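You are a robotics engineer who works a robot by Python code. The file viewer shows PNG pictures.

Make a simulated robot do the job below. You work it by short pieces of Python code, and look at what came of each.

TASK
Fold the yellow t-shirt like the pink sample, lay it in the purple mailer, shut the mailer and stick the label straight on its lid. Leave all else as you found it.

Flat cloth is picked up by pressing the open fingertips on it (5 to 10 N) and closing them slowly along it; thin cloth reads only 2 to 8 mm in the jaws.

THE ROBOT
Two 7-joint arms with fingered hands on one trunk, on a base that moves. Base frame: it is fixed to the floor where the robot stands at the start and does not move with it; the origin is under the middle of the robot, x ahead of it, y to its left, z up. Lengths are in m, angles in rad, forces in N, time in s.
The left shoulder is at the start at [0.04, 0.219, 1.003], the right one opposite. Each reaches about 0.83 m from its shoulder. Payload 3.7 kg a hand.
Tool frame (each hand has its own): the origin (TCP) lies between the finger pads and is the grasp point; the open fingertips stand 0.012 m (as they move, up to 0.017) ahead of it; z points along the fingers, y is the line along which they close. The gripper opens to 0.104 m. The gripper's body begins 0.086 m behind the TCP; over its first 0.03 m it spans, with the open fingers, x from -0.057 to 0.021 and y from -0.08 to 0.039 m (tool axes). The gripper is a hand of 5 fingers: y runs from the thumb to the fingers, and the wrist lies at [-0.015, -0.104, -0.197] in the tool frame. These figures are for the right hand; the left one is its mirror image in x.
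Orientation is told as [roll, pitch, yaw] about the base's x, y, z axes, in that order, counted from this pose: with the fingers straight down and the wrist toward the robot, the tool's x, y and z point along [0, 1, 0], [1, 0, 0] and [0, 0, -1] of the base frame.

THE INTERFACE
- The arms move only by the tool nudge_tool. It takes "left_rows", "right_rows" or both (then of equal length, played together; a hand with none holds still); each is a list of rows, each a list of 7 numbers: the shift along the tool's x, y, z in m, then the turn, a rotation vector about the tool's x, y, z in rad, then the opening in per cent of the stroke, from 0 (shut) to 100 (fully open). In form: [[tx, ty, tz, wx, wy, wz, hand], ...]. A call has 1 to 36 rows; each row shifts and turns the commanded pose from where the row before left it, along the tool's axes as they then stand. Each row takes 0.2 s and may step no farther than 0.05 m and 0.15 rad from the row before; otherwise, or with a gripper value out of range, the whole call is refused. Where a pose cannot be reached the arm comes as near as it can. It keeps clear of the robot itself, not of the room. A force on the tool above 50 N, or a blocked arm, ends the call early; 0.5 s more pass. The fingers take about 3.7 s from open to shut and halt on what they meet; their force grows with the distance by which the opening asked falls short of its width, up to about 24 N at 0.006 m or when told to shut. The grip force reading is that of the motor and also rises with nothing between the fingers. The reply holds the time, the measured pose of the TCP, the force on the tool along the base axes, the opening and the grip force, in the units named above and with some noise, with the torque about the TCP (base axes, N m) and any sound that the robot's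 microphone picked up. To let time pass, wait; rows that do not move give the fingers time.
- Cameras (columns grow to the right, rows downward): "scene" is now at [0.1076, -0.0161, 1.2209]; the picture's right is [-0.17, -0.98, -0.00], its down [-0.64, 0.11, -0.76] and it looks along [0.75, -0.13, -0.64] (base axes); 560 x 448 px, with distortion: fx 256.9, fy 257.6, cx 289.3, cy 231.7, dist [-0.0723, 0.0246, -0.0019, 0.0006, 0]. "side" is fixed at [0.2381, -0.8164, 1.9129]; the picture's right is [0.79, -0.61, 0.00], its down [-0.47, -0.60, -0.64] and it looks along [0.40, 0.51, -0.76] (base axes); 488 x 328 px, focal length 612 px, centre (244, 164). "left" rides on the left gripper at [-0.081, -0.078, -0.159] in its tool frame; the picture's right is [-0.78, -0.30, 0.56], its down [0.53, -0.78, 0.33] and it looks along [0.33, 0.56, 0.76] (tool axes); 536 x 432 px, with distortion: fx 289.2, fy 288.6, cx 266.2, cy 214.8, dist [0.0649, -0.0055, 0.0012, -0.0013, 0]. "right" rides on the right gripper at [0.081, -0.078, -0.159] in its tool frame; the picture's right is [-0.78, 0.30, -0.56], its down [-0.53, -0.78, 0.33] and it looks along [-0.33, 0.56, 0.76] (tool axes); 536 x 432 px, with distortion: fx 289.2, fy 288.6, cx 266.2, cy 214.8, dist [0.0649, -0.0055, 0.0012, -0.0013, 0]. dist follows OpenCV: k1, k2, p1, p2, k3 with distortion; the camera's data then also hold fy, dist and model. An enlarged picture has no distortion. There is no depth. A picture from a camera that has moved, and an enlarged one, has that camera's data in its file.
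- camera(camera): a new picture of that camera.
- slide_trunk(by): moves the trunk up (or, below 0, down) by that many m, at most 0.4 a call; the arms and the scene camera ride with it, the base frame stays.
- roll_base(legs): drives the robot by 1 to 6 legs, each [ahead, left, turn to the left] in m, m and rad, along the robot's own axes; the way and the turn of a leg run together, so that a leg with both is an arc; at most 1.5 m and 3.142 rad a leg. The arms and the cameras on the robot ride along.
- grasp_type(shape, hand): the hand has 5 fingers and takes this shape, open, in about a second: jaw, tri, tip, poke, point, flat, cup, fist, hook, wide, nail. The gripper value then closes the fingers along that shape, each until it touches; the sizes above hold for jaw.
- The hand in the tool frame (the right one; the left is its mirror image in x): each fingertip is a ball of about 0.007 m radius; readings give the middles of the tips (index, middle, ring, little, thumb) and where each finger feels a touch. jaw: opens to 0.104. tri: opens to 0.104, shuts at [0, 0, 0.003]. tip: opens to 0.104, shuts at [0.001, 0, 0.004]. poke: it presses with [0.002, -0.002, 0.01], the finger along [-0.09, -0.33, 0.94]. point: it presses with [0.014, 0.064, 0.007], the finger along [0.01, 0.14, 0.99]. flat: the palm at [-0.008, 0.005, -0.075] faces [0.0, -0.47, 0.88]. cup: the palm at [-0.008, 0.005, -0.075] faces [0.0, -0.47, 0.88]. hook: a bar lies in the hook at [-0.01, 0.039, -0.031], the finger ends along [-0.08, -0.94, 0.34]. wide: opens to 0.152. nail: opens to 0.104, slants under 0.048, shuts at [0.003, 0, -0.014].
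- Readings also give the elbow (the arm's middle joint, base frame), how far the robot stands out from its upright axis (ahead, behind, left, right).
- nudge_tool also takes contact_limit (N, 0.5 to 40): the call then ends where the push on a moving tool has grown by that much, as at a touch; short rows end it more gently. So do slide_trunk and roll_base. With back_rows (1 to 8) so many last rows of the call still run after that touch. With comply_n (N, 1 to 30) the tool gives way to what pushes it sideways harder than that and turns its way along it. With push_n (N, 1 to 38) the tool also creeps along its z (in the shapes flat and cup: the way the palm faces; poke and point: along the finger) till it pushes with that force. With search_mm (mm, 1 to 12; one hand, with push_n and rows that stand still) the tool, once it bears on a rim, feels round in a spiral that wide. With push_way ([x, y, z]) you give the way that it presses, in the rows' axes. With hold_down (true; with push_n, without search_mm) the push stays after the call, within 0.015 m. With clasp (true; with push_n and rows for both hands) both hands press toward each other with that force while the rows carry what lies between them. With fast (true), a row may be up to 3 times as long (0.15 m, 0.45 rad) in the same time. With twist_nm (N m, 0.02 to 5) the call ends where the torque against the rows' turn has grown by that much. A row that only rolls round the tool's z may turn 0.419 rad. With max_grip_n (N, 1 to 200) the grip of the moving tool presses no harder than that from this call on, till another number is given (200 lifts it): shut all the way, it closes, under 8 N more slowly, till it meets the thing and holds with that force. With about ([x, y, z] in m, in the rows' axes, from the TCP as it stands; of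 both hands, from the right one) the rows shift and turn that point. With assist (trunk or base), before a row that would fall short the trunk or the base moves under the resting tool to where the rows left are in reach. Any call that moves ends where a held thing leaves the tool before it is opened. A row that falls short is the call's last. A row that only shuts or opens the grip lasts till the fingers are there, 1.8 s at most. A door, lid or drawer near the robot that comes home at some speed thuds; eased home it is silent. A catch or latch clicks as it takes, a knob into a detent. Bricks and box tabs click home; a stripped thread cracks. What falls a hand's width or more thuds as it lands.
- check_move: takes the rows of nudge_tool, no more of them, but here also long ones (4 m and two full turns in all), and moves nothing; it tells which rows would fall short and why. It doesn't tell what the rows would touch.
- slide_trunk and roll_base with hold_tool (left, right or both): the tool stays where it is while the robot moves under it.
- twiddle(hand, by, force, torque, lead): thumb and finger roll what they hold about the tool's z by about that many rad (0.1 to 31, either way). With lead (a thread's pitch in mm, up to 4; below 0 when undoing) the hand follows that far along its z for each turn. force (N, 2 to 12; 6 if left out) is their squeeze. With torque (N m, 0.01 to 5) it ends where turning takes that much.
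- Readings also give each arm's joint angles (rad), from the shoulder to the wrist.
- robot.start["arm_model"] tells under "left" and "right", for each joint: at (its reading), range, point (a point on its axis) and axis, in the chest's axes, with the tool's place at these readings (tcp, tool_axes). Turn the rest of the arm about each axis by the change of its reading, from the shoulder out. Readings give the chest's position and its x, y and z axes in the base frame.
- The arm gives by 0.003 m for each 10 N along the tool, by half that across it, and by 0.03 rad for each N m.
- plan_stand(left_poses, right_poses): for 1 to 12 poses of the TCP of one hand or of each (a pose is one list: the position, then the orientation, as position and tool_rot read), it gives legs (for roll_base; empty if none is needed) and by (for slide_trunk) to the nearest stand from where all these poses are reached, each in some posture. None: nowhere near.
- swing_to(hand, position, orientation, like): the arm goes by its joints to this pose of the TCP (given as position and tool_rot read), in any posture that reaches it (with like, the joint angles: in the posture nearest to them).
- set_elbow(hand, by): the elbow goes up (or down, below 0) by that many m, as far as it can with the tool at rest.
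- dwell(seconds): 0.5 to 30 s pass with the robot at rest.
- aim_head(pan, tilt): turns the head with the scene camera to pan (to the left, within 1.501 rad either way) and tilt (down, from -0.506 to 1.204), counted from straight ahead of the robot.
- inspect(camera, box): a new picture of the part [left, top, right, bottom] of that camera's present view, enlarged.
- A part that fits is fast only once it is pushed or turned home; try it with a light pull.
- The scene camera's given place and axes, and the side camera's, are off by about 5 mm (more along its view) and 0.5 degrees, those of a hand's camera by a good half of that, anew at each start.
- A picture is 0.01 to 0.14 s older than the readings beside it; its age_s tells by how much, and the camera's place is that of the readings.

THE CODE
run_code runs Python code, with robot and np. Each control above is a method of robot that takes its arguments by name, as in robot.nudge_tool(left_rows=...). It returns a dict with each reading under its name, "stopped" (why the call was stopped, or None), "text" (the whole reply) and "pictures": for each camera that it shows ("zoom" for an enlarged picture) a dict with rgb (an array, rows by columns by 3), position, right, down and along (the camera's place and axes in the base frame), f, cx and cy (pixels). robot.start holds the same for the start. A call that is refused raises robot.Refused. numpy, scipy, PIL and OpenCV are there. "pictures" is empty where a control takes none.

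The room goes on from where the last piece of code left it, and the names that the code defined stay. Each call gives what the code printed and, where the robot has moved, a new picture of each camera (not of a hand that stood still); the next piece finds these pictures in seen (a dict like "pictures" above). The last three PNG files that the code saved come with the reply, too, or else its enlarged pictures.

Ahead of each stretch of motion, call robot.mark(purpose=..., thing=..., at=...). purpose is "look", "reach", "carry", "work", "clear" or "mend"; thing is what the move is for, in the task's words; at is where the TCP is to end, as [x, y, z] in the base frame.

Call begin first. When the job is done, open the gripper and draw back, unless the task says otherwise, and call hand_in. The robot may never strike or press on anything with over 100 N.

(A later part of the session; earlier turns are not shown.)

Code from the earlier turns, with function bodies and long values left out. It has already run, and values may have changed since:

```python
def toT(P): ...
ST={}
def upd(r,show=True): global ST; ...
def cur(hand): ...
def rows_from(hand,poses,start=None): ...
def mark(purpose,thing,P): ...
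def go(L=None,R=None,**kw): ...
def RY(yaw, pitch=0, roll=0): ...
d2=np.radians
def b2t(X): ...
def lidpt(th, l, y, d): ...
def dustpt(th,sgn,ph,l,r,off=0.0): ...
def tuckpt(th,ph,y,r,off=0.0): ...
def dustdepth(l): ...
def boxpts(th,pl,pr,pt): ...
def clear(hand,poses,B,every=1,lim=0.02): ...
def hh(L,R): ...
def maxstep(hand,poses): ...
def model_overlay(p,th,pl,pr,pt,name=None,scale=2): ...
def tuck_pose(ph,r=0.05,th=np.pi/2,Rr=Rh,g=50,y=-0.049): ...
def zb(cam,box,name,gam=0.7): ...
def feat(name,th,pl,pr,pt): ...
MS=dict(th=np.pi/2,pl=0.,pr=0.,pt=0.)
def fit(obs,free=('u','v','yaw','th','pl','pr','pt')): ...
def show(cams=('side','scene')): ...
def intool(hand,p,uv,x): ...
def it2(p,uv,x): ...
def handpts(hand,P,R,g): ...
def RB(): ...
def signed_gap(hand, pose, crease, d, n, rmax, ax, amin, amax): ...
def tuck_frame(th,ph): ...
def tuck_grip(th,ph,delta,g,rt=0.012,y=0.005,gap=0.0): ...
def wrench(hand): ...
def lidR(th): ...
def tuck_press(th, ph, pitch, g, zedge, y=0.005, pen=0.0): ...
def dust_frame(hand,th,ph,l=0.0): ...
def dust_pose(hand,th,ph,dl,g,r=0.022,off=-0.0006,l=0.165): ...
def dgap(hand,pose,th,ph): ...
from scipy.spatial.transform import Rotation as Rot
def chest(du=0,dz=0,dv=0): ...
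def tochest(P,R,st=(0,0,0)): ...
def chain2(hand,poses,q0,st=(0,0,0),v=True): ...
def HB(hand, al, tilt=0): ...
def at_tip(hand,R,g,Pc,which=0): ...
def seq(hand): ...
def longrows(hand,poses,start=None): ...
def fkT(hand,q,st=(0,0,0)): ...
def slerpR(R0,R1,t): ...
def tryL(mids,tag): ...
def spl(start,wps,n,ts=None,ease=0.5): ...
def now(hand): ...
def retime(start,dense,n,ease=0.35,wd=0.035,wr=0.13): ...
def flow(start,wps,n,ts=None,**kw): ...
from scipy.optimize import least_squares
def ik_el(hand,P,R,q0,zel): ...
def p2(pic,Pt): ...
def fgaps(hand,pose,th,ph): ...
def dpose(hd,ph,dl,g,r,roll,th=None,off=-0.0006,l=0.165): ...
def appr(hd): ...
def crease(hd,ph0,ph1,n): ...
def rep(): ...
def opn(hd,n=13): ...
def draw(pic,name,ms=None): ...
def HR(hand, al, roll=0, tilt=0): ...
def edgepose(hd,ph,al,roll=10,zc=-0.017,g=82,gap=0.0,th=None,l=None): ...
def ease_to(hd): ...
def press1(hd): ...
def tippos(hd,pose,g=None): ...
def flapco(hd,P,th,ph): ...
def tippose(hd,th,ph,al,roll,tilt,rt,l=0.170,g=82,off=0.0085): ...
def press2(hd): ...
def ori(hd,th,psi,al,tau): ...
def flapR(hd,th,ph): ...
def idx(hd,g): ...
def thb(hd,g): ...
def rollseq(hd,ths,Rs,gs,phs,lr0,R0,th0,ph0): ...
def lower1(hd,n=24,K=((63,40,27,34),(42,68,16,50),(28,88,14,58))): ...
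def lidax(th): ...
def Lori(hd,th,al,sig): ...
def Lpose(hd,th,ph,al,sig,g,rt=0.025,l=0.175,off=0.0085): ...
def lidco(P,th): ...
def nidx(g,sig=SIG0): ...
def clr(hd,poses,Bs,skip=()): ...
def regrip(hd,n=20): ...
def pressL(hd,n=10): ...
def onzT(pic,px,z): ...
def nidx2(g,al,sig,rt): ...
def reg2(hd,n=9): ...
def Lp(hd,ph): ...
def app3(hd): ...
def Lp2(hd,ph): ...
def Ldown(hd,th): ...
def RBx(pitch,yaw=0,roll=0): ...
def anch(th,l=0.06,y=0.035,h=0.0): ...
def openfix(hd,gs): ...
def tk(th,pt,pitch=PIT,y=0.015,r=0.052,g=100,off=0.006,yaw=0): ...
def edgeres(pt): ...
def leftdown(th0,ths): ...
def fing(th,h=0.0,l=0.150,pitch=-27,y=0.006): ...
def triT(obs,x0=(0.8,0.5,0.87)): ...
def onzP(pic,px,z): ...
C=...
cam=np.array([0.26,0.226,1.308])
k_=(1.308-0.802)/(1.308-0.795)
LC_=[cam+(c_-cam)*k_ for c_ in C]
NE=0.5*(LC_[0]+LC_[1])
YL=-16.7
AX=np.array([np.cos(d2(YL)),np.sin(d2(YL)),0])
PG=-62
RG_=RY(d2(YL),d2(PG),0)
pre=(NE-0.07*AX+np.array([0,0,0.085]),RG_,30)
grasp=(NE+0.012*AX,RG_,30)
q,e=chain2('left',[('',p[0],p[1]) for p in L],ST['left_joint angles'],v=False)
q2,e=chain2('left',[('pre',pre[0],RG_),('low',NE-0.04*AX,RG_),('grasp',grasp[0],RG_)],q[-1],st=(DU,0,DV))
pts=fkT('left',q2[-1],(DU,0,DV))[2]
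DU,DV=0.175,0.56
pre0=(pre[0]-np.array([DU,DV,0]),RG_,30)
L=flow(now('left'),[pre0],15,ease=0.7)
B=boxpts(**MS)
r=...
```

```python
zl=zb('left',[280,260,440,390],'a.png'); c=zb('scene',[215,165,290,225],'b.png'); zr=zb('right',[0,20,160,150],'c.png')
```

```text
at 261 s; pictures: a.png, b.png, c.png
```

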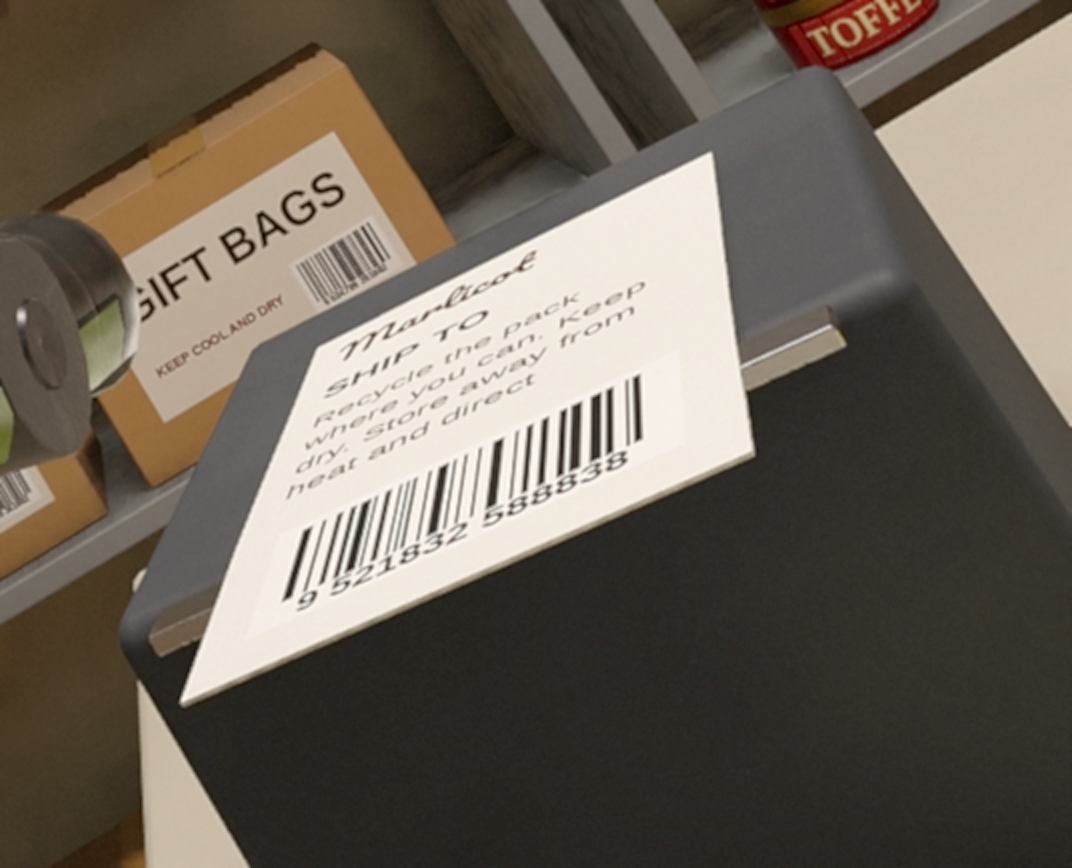

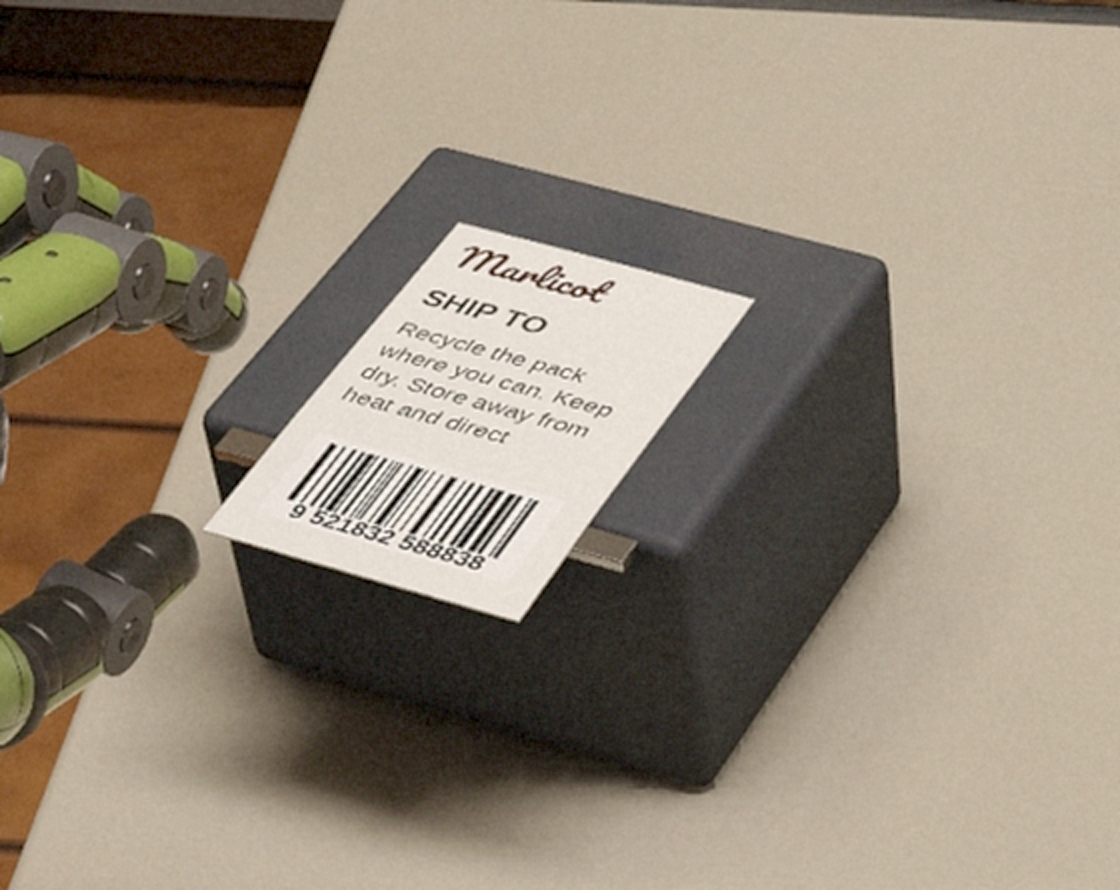

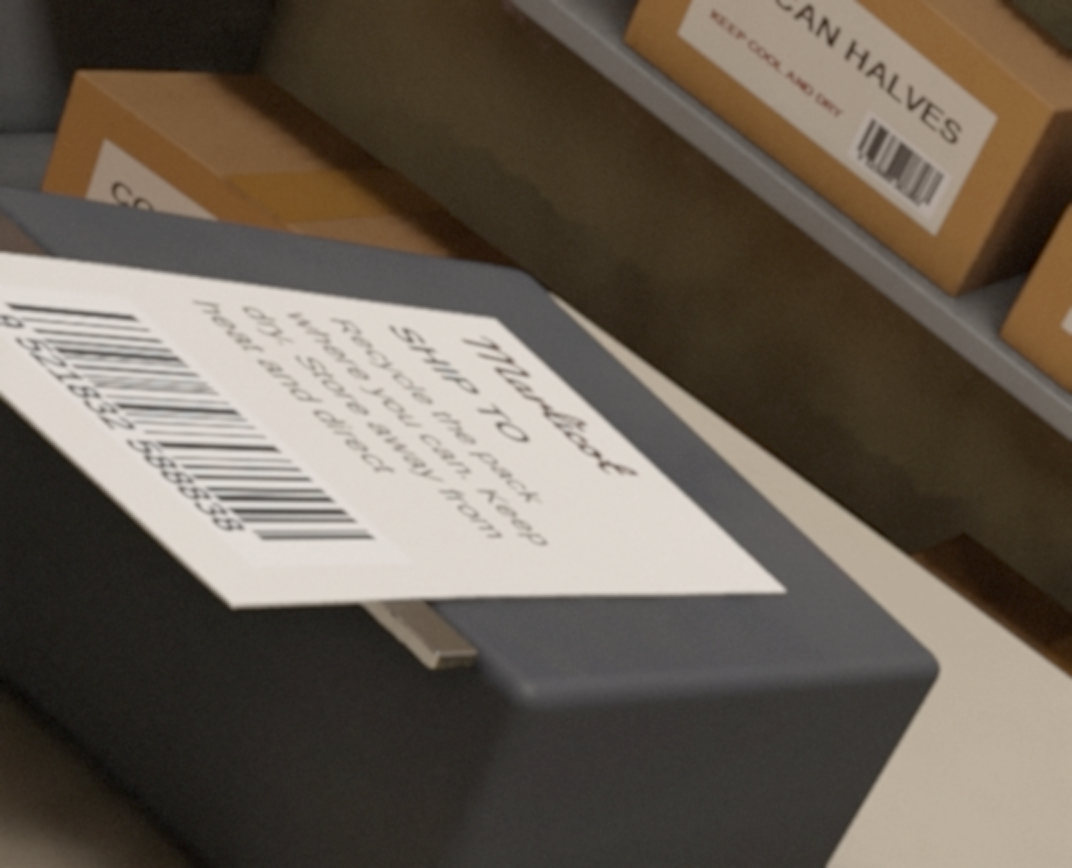

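```python
def labpts(x,W,Ln):
    R=Rot.from_euler('xyz',[x[4] if len(x)>4 else 0,x[5] if len(x)>5 else 0,x[3]]).as_matrix(); o=np.array(x[:3])
    return {k:o+R@np.array(v) for k,v in dict(nl=(0,W/2,0),nr=(0,-W/2,0),fr=(Ln,-W/2,0),fl=(Ln,W/2,0)).items()}
OB={'zl':(zl,dict(nl=(180,702),nr=(755,453),fr=(712,152),fl=(318,347))),'c':(c,dict(nl=(204,529),nr=(519,621),fr=(756,299),fl=(458,222))),'zr':(zr,dict(nr=(231,605),fr=(787,591),fl=(496,319)))}
def res(x,W,Ln,keys):
    Pp=labpts(x,W,Ln); return np.concatenate([2*p2(OB[k][0],Pp[n])+0.5-np.array(px) for k in keys for n,px in OB[k][1].items()])
x0=[*NE,d2(YL)]
s=least_squares(lambda x:res(x[:4],x[4],x[5],OB),x0+[0.075,0.114]); print('all',s.x.round(4),np.degrees(s.x[3]),np.abs(s.fun).max())
LW,LLn=s.x[4:]
for keys in(['zl'],['c'],['zr']):
    s1=least_squares(lambda x:res(x,LW,LLn,keys),s.x[:4]); print(keys,s1.x.round(4),np.degrees(s1.x[3]).round(1),np.abs(s1.fun).max().round(1))
s1=least_squares(lambda x:res(x,LW,LLn,['zl']),s.x[:4]); NE=s1.x[:3]; YL=np.degrees(s1.x[3]); AX=np.array([np.cos(d2(YL)),np.sin(d2(YL)),0])
m=onzP(zl,(836,324),NE[2]-0.001); print('metal edge along',(m-NE)@AX)
```

```text
all [ 0.812  0.557  0.876 -0.293  0.076  0.115] -16.77534665951455 29.147689484442594
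['zl'] [ 0.806  0.558  0.877 -0.295] -16.9 2.9
['c'] [ 0.819  0.554  0.873 -0.298] -17.1 1.9
['zr'] [ 0.81   0.559  0.879 -0.284] -16.3 0.8
metal edge along 0.02632472754650942
at 261 s; pictures: none, as the robot has not moved
```

```python
NE=np.array([0.808,0.558,0.877]); YL=-16.9; AX=np.array([np.cos(d2(YL)),np.sin(d2(YL)),0]); UP=np.array([0,0,1.])
RG_=RY(d2(YL),d2(PG),0)
G0=NE+0.012*AX+0.002*UP
w=[(NE-0.045*AX+0.03*UP,RG_,30),(NE-0.028*AX+0.002*UP,RG_,30)]
L=flow(now('left'),w,9,ts=[0.62,1.0],ease=0.7)
q,e=chain2('left',[('',p[0],p[1]) for p in L]+[('',G0,RG_)],ST['left_joint angles'],v=False); print(q.round(2)[[0,3,6,8,9]],e)
print(fkT('left',q[-1])[2][3:].round(3))
r=robot.check_move(left_rows=rows_from('left',L+[(G0,RG_,30),(G0+0.08*UP-0.02*AX,RG_,30)])); print(r['text'][:120])
if 'every row is in reach' in r['text']:
    mark('reach','label',G0)
    r=go(L,None); rep(); print(toT(np.array(ST['left_elbow'])))
    zl=zb('left',[230,190,430,350],'a.png'); c=zb('scene',[200,165,290,240],'b.png')
```

```text
[[ 0.27  0.64 -0.42  1.57  1.    0.15 -0.31]
 [ 0.3   0.65 -0.53  1.47  0.96  0.28 -0.25]
 [ 0.38  0.63 -0.66  1.3   0.9   0.4  -0.16]
 [ 0.42  0.61 -0.7   1.23  0.88  0.44 -0.12]
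 [ 0.56  0.53 -0.79  1.05  0.83  0.47 -0.04]] 2.7102341447267405e-05
[[0.345 0.705 0.982]
 [0.43  0.692 0.94 ]
 [0.61  0.634 0.879]
 [0.662 0.618 0.888]]
every row is in reach
left fingertips at the last pose, as now bent (base frame): [[0.704, 0.683, 0.977], [0.706, 0.7, 0
t=263.1 stopped=None
 left T=[0.781 0.566 0.88 ] rot=[ 0.003 -1.084 -0.122] F=[-0.2, 0.5, 0.0] w=0.0297 g=0.0
 right T=[0.657 0.307 0.968] rot=[-0.002 -0.476  0.217] F=[-0.3, 0.5, 0.3] w=0.1020 g=0.0
  | left joints allow a turn about the tool's z of: [4.712, -0.698]
left q [ 0.41  0.61 -0.69  1.24  0.87  0.44 -0.12] box [0.148 0.797 0.001] w (array([-0.08,  0.53,  0.  ]), array([ 0.  ,  0.  , -0.08])) touch None
right q [ 0.7   0.32 -1.03  2.   -0.18 -1.47  1.03] box [0.009 0.547 0.088] w (array([-0.18,  0.56,  0.3 ]), array([-0.056,  0.024, -0.08 ])) touch None
[0.303 0.726 0.974]
at 263 s; pictures: scene, left, side, a.png, b.png
```

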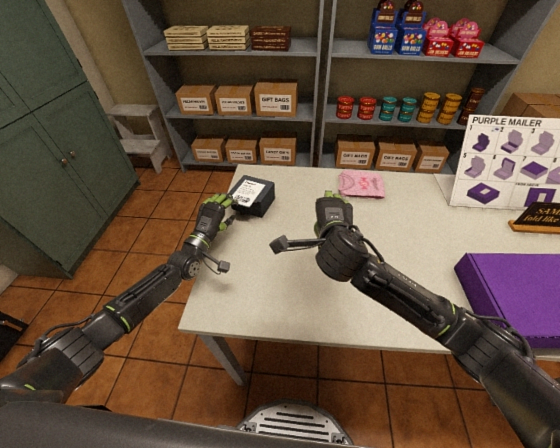

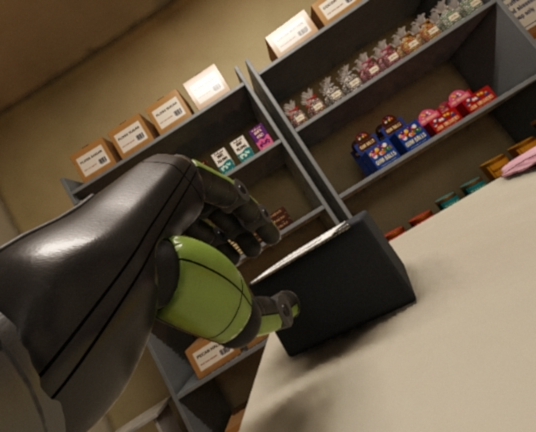

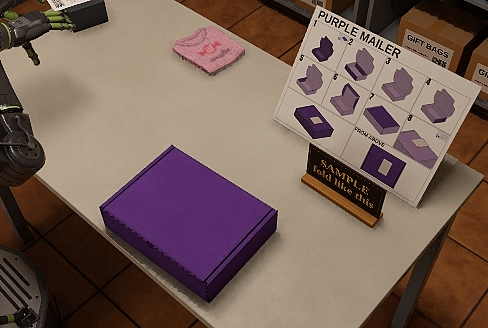

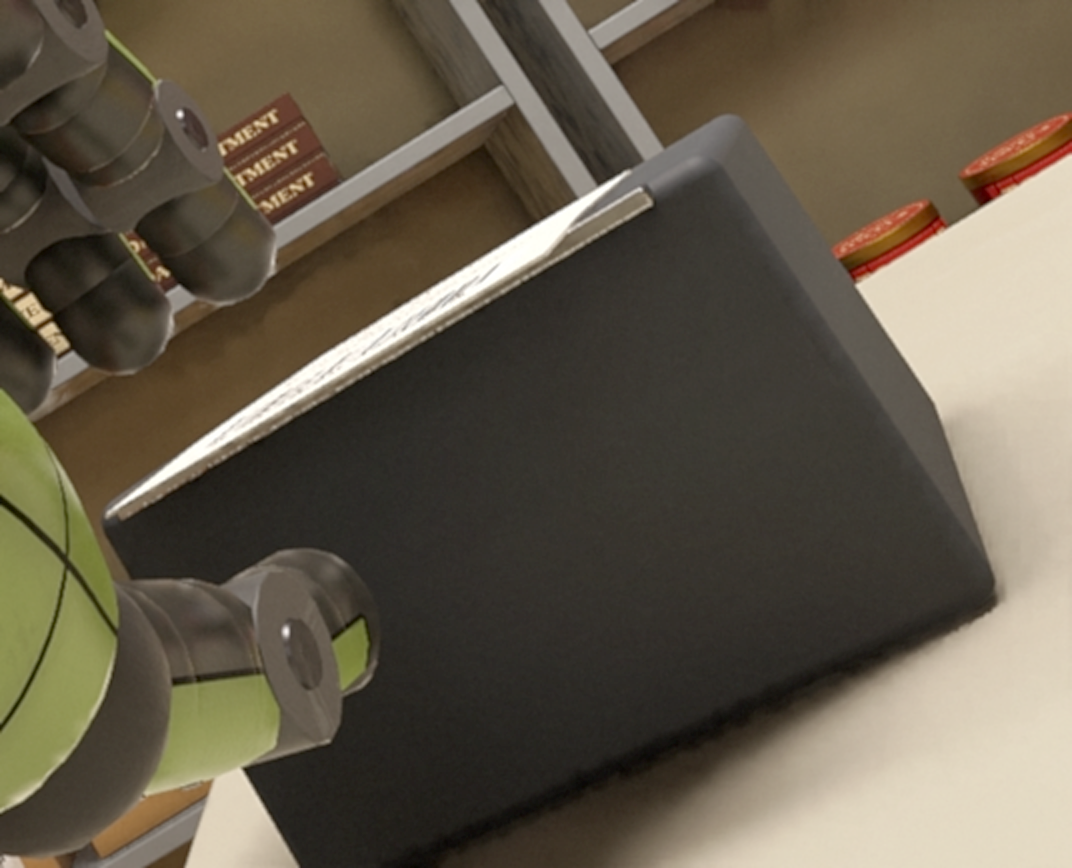

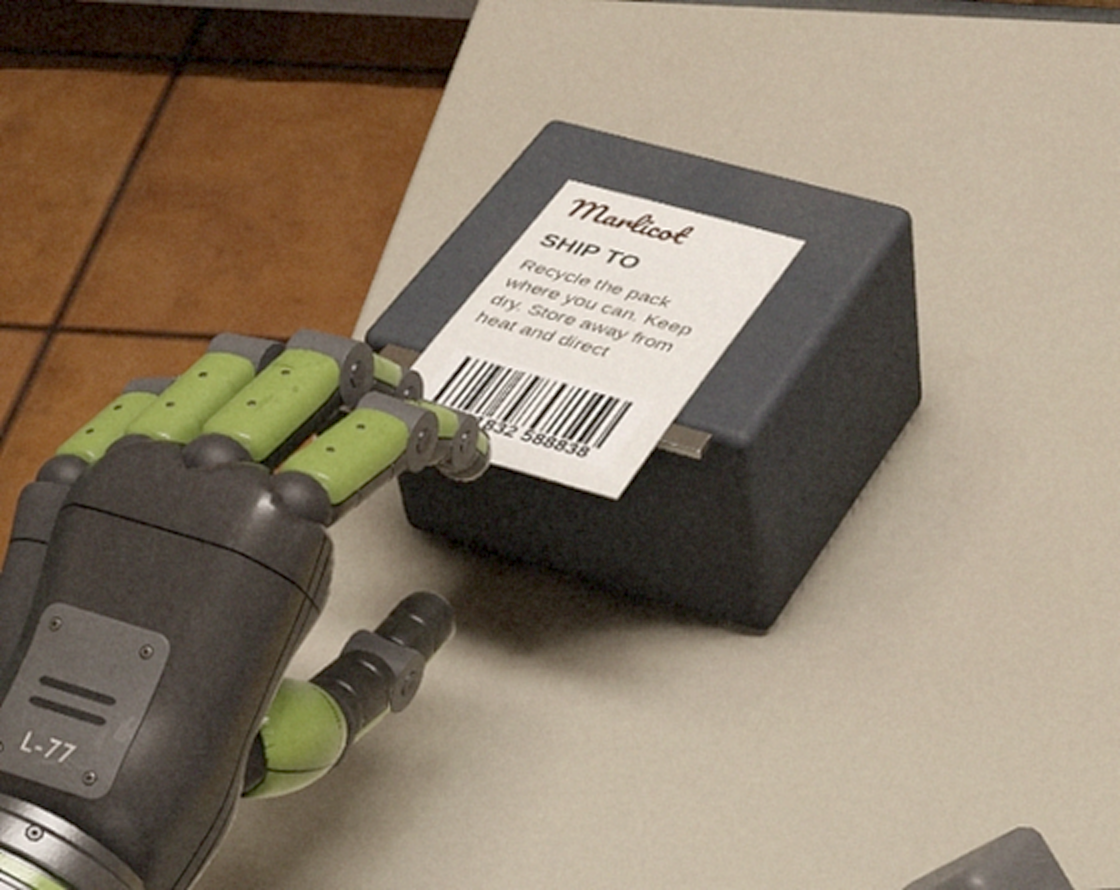

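```python
OB['zl2']=(zl,dict(nr=(547,258),fr=(630,171),nl=(111,512)))
s=least_squares(lambda x:res(x[:4],x[4],x[5],['zl','zl2']),[*NE,d2(YL),0.076,0.115]); print(s.x.round(4),np.degrees(s.x[3]).round(1),s.fun.round(1))
s2=least_squares(lambda x:res(x,0.076,0.115,['zl2']),[*NE,d2(YL)]); print(s2.x.round(4),np.degrees(s2.x[3]).round(1),s2.fun.round(1))
# camera check: own fingertips
P,R=cur('left')
for t in (0,1,4): print((2*p2(zl,P+R@np.array(ST['left_fingertips'][t]))).round(0))
```

```text
[ 0.809  0.557  0.876 -0.295  0.076  0.116] -16.9 [ 4.5 -0.4 -0.8 -4.6  0.6 -0.2  3.6  0.8 -2.6 -2.8  0.3  3.6 -5.1  6.6]
[ 0.812  0.557  0.876 -0.299] -17.2 [-2.2 -3.7  1.8  2.7  1.2  2.1]
[227. 247.]
[129. 315.]
[314. 608.]
at 263 s; pictures: none, as the robot has not moved
```

```python
NE=np.array([0.810,0.557,0.876]); G0=NE+0.013*AX+0.002*UP
L=flow(now('left'),[(G0,RG_,22)],6,ease=0.8)+[(G0,RG_,10),(G0,RG_,0),(G0,RG_,0),(G0,RG_,0)]
mark('reach','label',G0)
r=go(L,None,max_grip_n=12); rep(); print(ST['left_fingertips'],ST['left_gripper_width'],ST['left_grasp_force'])
zl=zb('left',[200,150,420,330],'a.png'); c=zb('scene',[200,165,290,240],'b.png')
```

```text
t=267.2 stopped=None
 left T=[0.823 0.554 0.879] rot=[ 0.003 -1.084 -0.122] F=[-0.6, 1.2, 3.6] w=0.0036 g=10.6
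 right T=[0.657 0.307 0.968] rot=[-0.002 -0.476  0.217] F=[-0.3, 0.5, 0.3] w=0.1020 g=0.0
  | left_mean force: [-0.34, 0.18, 1.9] | left_touch: [[-0.0064, 0.0014, 0.0058], [0.0136, 0.0039, 0.0095], [0.0265, 0.0003, 0.003], -, [0.0002, -0.0039, -0.0055]] | right_mean force: [-0.34, 0.53, 0.27] | left joints allow a turn about the tool's z of: [4.712, -0.698]
left q [ 0.57  0.52 -0.79  1.03  0.82  0.47 -0.02] box [0.19  0.782 0.   ] w (array([-0.3 ,  1.31,  3.6 ]), array([ 0.052, -0.126, -0.04 ])) touch [[-0.0064, 0.0014, 0.0058], [0.0136, 0.0039, 0.0095], [0.0265, 0.0003, 0.003], None, [0.0002, -0.0039, -0.0055]]
right q [ 0.7   0.32 -1.03  2.   -0.18 -1.47  1.03] box [0.009 0.547 0.088] w (array([-0.18,  0.56,  0.3 ]), array([-0.054,  0.033, -0.06 ])) touch None
[[-0.0059, 0.0061, 0.0033], [0.0108, 0.007, 0.0043], [0.0267, 0.0049, -0.0004], [0.0419, 0.0037, -0.0121], [0.0004, -0.0086, 0.0022]] 0.0036 10.6
at 267 s; pictures: scene, left, side, a.png, b.png
```

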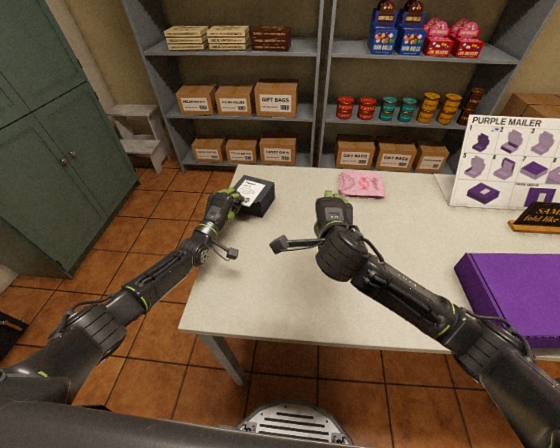

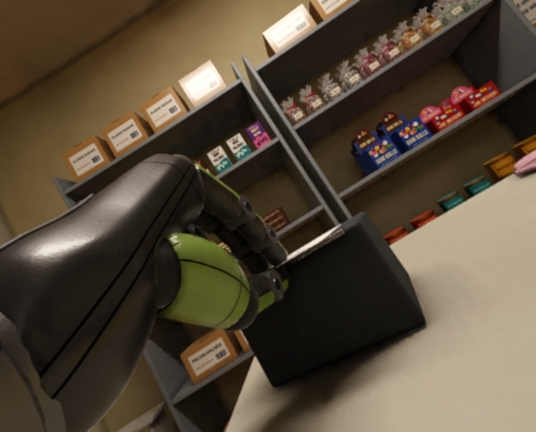

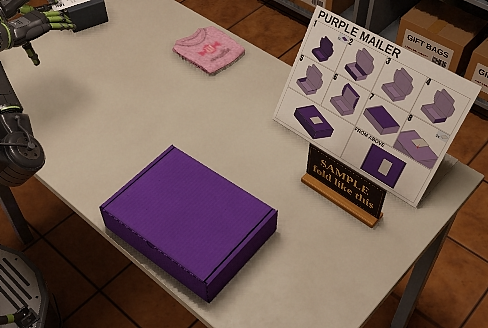

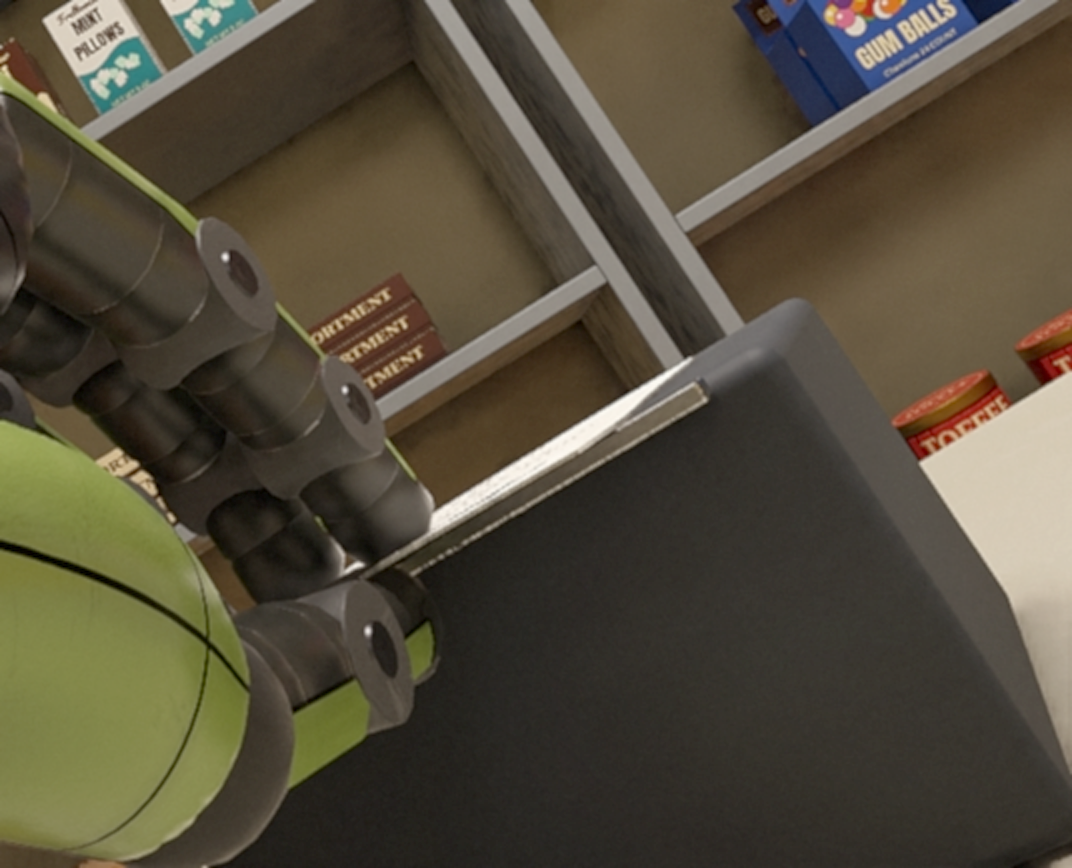

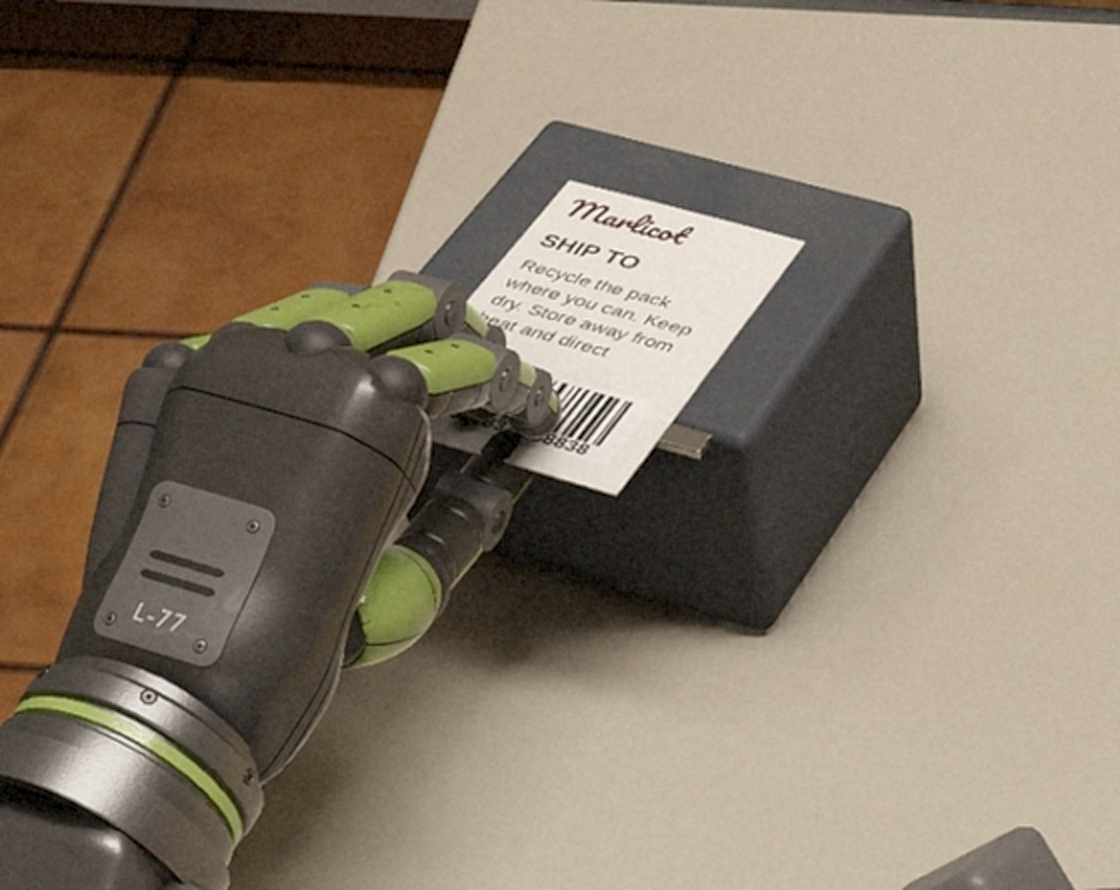

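```python
P,R=cur('left')
L=[(P+h_*UP-b_*AX,R,0) for h_,b_ in((0.003,0),(0.008,0.0005),(0.015,0.0015),(0.023,0.003),(0.031,0.005),(0.038,0.007),(0.042,0.008))]
mark('carry','label',L[-1][0])
r=go(L,None,contact_limit=10); rep(); print(ST['left_fingertips'],ST['left_gripper_width'],ST['left_grasp_force'])
zl=zb('left',[200,150,440,350],'a.png'); c=zb('scene',[200,155,290,230],'b.png'); zr=zb('right',[0,0,180,170],'c.png')
```

```text
t=269.4 stopped=None
 left T=[0.815 0.556 0.919] rot=[-0.002 -1.077 -0.117] F=[0.2, 0.2, 0.0] w=0.0000 g=12.2
 right T=[0.657 0.307 0.967] rot=[-0.002 -0.476  0.217] F=[-0.3, 0.5, 0.1] w=0.1020 g=0.1
  | left_touch: [[-0.0067, 0.001, 0.0035], [0.011, -0.0011, 0.0025], -, -, [-0.0002, 0.0001, 0.0021]] | left joints allow a turn about the tool's z of: [4.712, -0.524]
left q [ 0.5   0.57 -0.65  1.24  0.87  0.31 -0.13] box [0.182 0.785 0.04 ] w (array([0.24, 0.15, 0.  ]), array([-0.005,  0.022, -0.04 ])) touch [[-0.0067, 0.001, 0.0035], [0.011, -0.0011, 0.0025], None, None, [-0.0002, 0.0001, 0.0021]]
right q [ 0.7   0.32 -1.03  2.   -0.18 -1.47  1.03] box [0.009 0.547 0.088] w (array([-0.18,  0.56,  0.1 ]), array([-0.051,  0.002, -0.08 ])) touch None
[[-0.0062, 0.0044, 0.0046], [0.0117, 0.0042, 0.004], [0.0265, 0.0013, -0.0002], [0.0419, 0.002, -0.0112], [0.0, -0.0062, 0.0016]] 0.0 12.2
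at 269 s; pictures: scene, left, side, a.png, b.png, c.png
```

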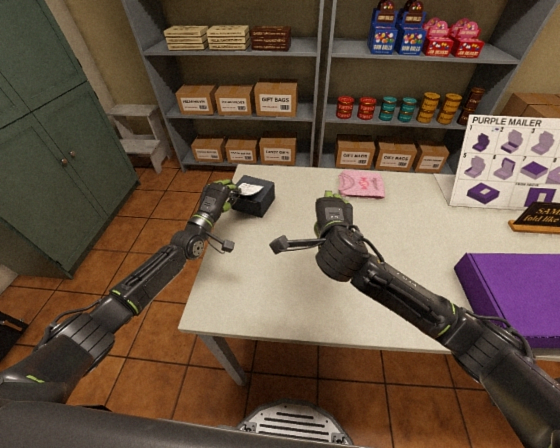

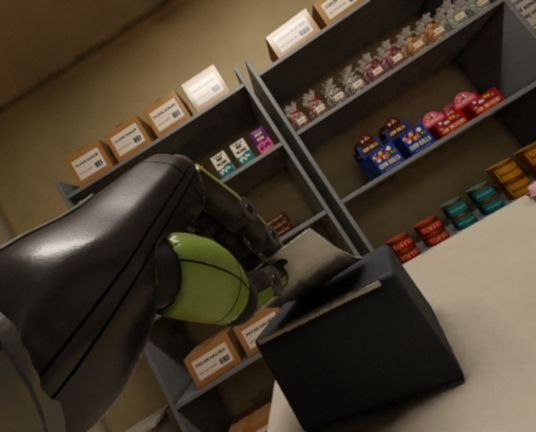

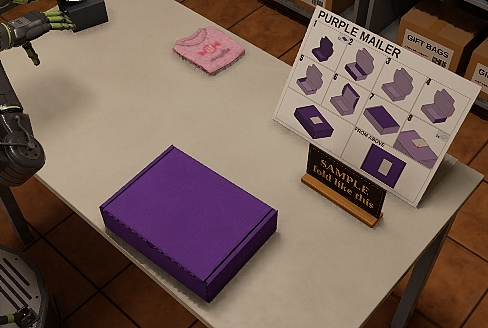

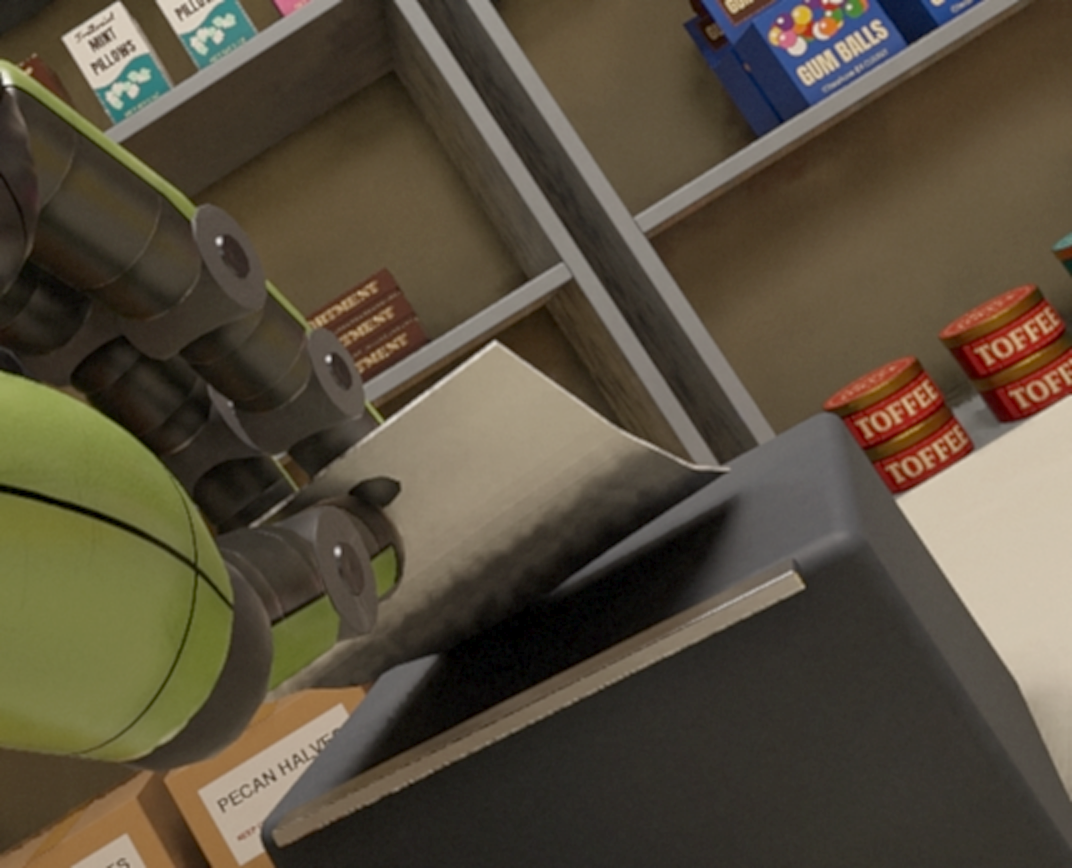

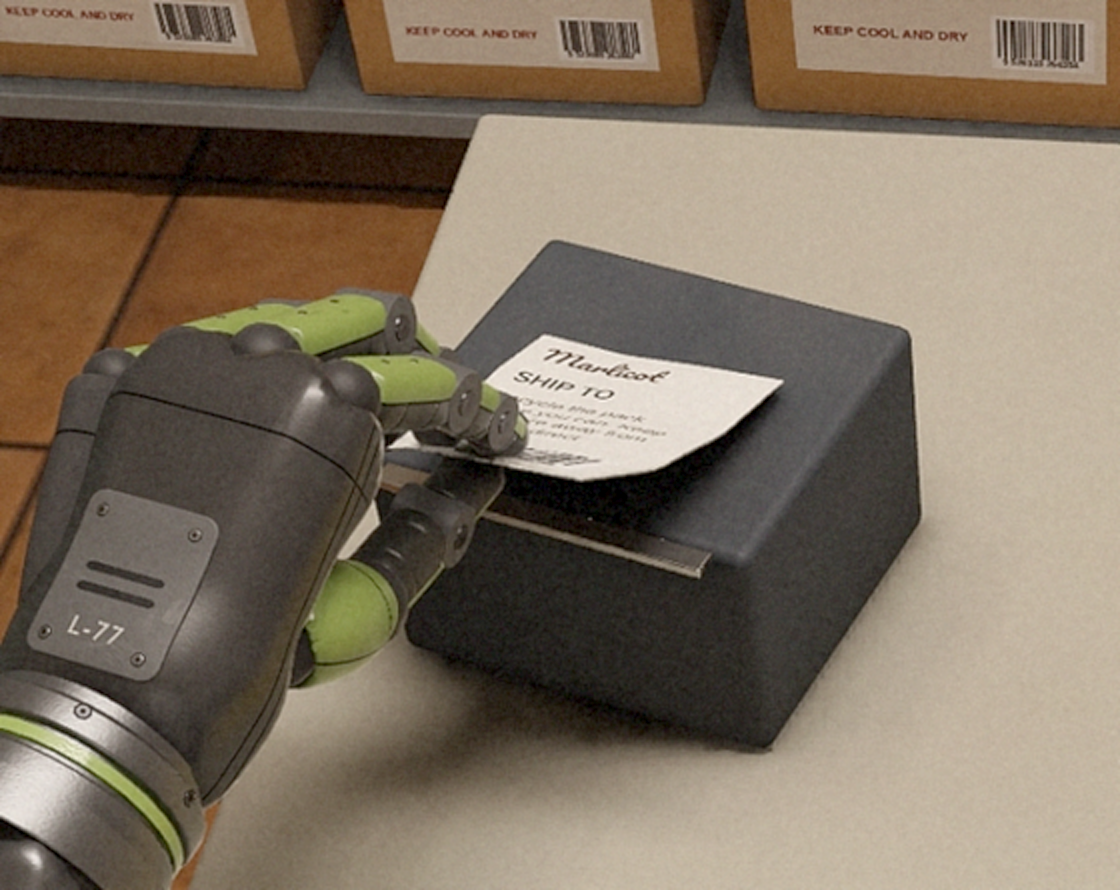

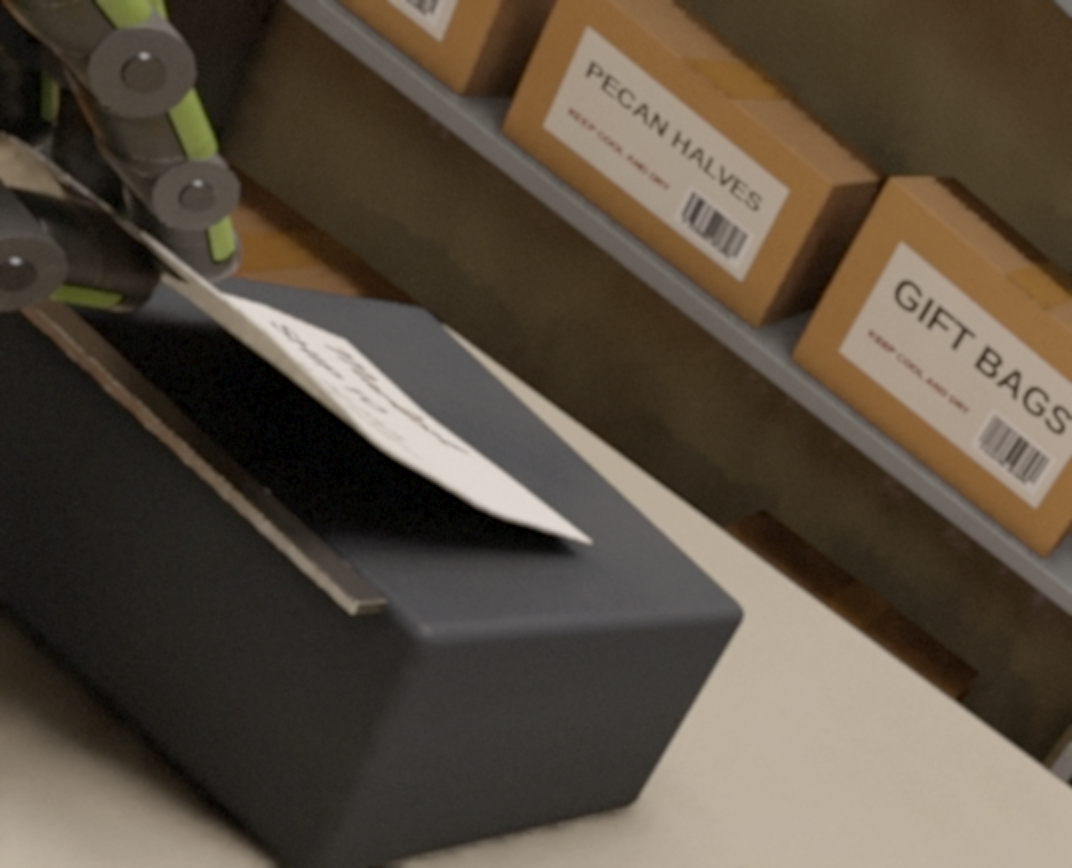

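```python
STAND=np.array([0.02,-0.28]); ch=toT(np.array(ST['chest position'])); dS=np.array([STAND[0]-ch[0],STAND[1]-ch[1],0]); print(dS)
dH=np.degrees(0.175-ST['robot x, y, heading'][2]); print('heading err',dH)
RP=RBx(-62); Lpre=(b2t(np.array([-0.165,0,0.115])),RP,0)
Rk=RBx(-8,78); Rpre=(b2t(np.array([-0.06,-0.135,0.125])),Rk,60)
P,R=cur('left'); Lt=(Lpre[0]-dS,RP,0)
L=flow(now('left'),[(P+0.055*UP-0.02*AX,R,0),(P+np.array([-0.07,-0.04,0.08]),slerpR(R,RP,0.3),0),Lt],22,ts=[0.25,0.5,1.0],ease=0.6)
R_=flow(now('right'),[(Rpre[0]-dS,Rk,60)],17,ease=0.7); R_+=[R_[-1]]*5
print(maxstep('left',L),maxstep('right',R_),Lt[0],R_[-1][0]); hh(L,R_)
for hd,S in(('left',L),('right',R_)):
    q,e=chain2(hd,[('',p[0],p[1]) for p in S],ST[hd+'_joint angles'],v=False); print(hd,e,q[[5,10,15,-1]].round(2))
    nxt=[('place',b2t(np.array([-0.152,0,0.03])),RBx(-55)),('flat',b2t(np.array([-0.157,0,0.015])),RBx(-42))] if hd=='left' else [('far',b2t(np.array([-0.068,0,0.012])),Rk),('near',b2t(np.array([-0.155,0,0.012])),Rk)]
    chain2(hd,nxt,q[-1],st=(dS[0],0,dS[1]))
r=robot.check_move(left_rows=rows_from('left',L),right_rows=rows_from('right',R_)); print(r['text'][:200])
```

```text
[-0.119 -0.62   0.   ]
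heading err 1.2032113697747282
(np.float64(0.019), np.float64(0.029)) (np.float64(0.01), np.float64(0.116)) [0.634 0.372 0.994] [0.747 0.243 1.004]
hand-hand (np.float64(0.119), 'index tip', 'index tip')
left 0.00016610166379319518 [[ 0.34  0.52 -0.32  1.54  0.86  0.01 -0.27]
 [ 0.1  -0.01 -0.02  1.88  0.42 -0.29 -0.4 ]
 [-0.11 -0.37 -0.11  2.01 -0.   -0.2  -0.38]
 [-0.22 -0.37 -0.38  1.99 -1.51 -0.29  1.01]]
  place    [-0.17 -0.3  -0.35  1.79 -1.61 -0.35  1.24] err 0.0000 0.000 elbow [ 0.03 -0.16  0.91]
  flat     [-0.09 -0.2  -0.45  1.87 -1.   -0.66  0.75] err 0.0001 0.001 elbow [ 0.05 -0.13  0.9 ]
right 1.9737582923208612e-05 [[ 0.85  0.54 -0.97  1.93  0.4  -1.08  0.66]
 [ 1.08  0.56 -0.96  1.49  1.35 -0.98 -0.36]
 [ 1.25  0.36 -0.92  0.94  1.66 -1.34 -1.  ]
 [ 1.27  0.34 -0.92  0.87  1.67 -1.38 -1.06]]
  far      [ 1.13  0.06 -1.01  0.73  1.56 -1.1  -1.07] err 0.0000 0.000 elbow [ 0.35 -0.51  1.09]
  near     [ 0.97  0.31 -1.06  1.35  1.41 -1.05 -0.69] err 0.0001 0.000 elbow [ 0.31 -0.58  1.05]
every row is in reach
left fingertips at the last pose, as now bent (base frame): [[0.566, 0.472, 0.997], [0.562, 0.489, 0.996], [0.553, 0.502, 0.995], [0.54, 0.515, 1.001], [0.558, 0.476, 0.988]]
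rig
at 269 s; pictures: scene, side
```

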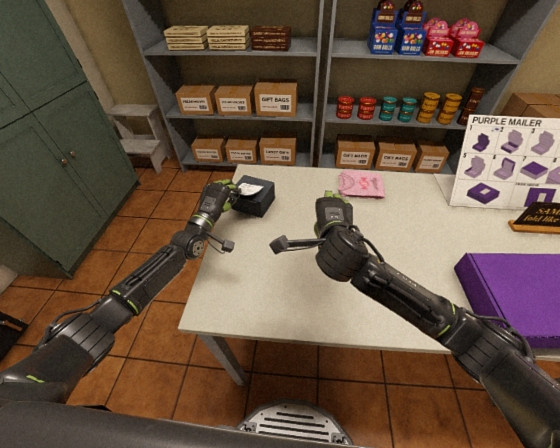

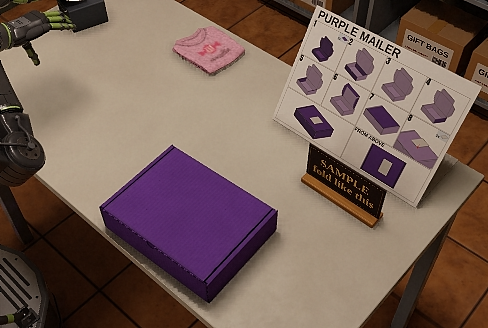

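```python
STAND=np.array([0.035,-0.35]); dS=np.array([STAND[0]-ch[0],STAND[1]-ch[1],0])
Lt=(Lpre[0]-dS,RP,0)
L=flow(now('left'),[(P+0.055*UP-0.02*AX,R,0),(P+np.array([-0.07,-0.025,0.08]),slerpR(R,RP,0.3),0),Lt],20,ts=[0.25,0.5,1.0],ease=0.6)
R_=flow(now('right'),[(Rpre[0]-dS,Rk,60)],20,ease=0.7)
print(maxstep('left',L),maxstep('right',R_),Lt[0],R_[-1][0]); hh(L,R_)
mark('carry','label',Lpre[0])
r=go(L,R_); rep()
if not ST['stopped'] and ST.get('left_touch'):
    hd_=ST['robot x, y, heading'][2]-0.175; c_,s_=np.cos(hd_),np.sin(hd_)
    r=robot.roll_base(legs=[[dS[0]*c_+dS[1]*s_,-dS[0]*s_+dS[1]*c_,0]]); upd(r); print(r['stopped'],toT(np.array(ST['chest position'])),ST['robot x, y, heading']); rep()
```

```text
(np.float64(0.018), np.float64(0.033)) (np.float64(0.006), np.float64(0.099)) [0.619 0.442 0.994] [0.732 0.313 1.004]
hand-hand (np.float64(0.112), 'index tip', 'index tip')
t=275.9 stopped=None
 left T=[0.619 0.442 0.993] rot=[ 0.009 -1.084  0.227] F=[0.1, 0.2, -0.3] w=0.0000 g=11.7
 right T=[0.732 0.313 1.004] rot=[ 0.    -0.145  1.593] F=[-0.2, 0.2, 0.2] w=0.0630 g=0.1
  | left_touch: [[-0.0066, 0.0006, 0.0034], [0.0105, -0.0001, 0.0026], -, -, [-0.0004, -0.001, 0.003]] | left joints allow a turn about the tool's z of: [5.236, -0.524] | right joints allow a turn about the tool's z of: [2.967, -0.524]
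left q [-0.08  0.2  -0.57  2.15 -1.23 -0.72  1.15] box [-0.021  0.683  0.114] w (array([ 0.14,  0.17, -0.3 ]), array([-0.007, -0.029, -0.02 ])) touch [[-0.0066, 0.0006, 0.0034], [0.0105, -0.0001, 0.0026], None, None, [-0.0004, -0.001, 0.003]]
right q [ 1.28  0.27 -1.01  0.98  1.66 -1.26 -0.9 ] box [0.085 0.547 0.125] w (array([-0.15,  0.24,  0.2 ]), array([-0.056, -0.018, -0.02 ])) touch None
t=280.1 stopped=None
 left T=[ 0.522 -0.244  0.993] rot=[ 0.007 -1.084  0.239] F=[0.1, 0.4, -0.3] w=0.0000 g=12.0
 right T=[ 0.637 -0.372  1.004] rot=[ 0.002 -0.141  1.607] F=[-0.2, 0.3, 0.2] w=0.0630 g=0.0
  | left_touch: [[-0.0068, 0.0006, 0.0033], [0.0104, -0.0009, 0.0028], -, -, [0.0005, -0.0012, 0.0031]]
None [ 0.043 -0.353  1.213] [0.1048, -0.3406, 0.173]
left q [-0.08  0.2  -0.57  2.15 -1.23 -0.72  1.15] box [-0.159  0.004  0.114] w (array([ 0.19,  0.37, -0.3 ]), array([-0.009, -0.039, -0.05 ])) touch [[-0.0068, 0.0006, 0.0033], [0.0104, -0.0009, 0.0028], None, None, [0.0005, -0.0012, 0.0031]]
right q [ 1.28  0.27 -1.01  0.98  1.66 -1.27 -0.9 ] box [-0.052 -0.131  0.126] w (array([-0.12,  0.34,  0.2 ]), array([-0.056, -0.018, -0.01 ])) touch None
at 280 s; pictures: scene, right, left, side
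```

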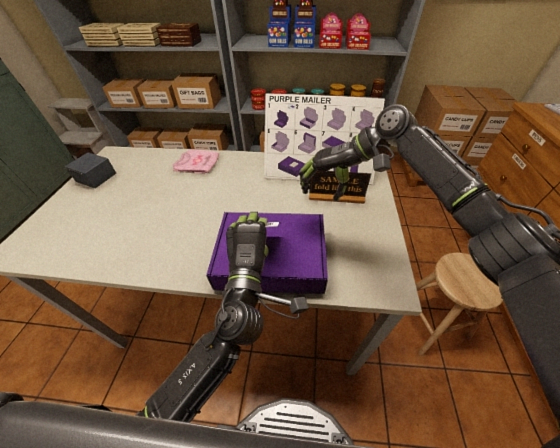

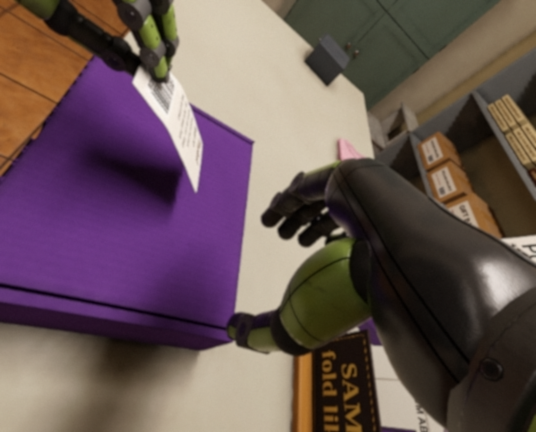

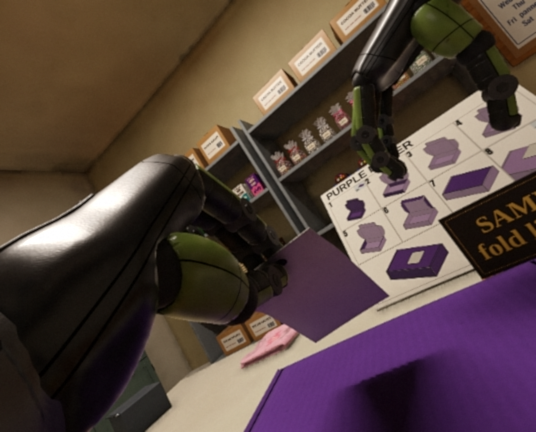

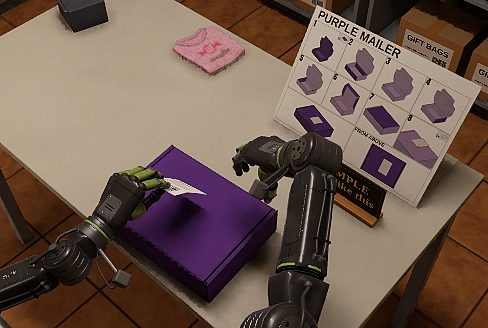

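```python
zr=zb('right',[40,30,300,360],'a.png'); zl=zb('left',[215,200,435,400],'b.png'); b=zb('side',[90,135,290,310],'c.png')
```

```text
at 280 s; pictures: a.png, b.png, c.png
```

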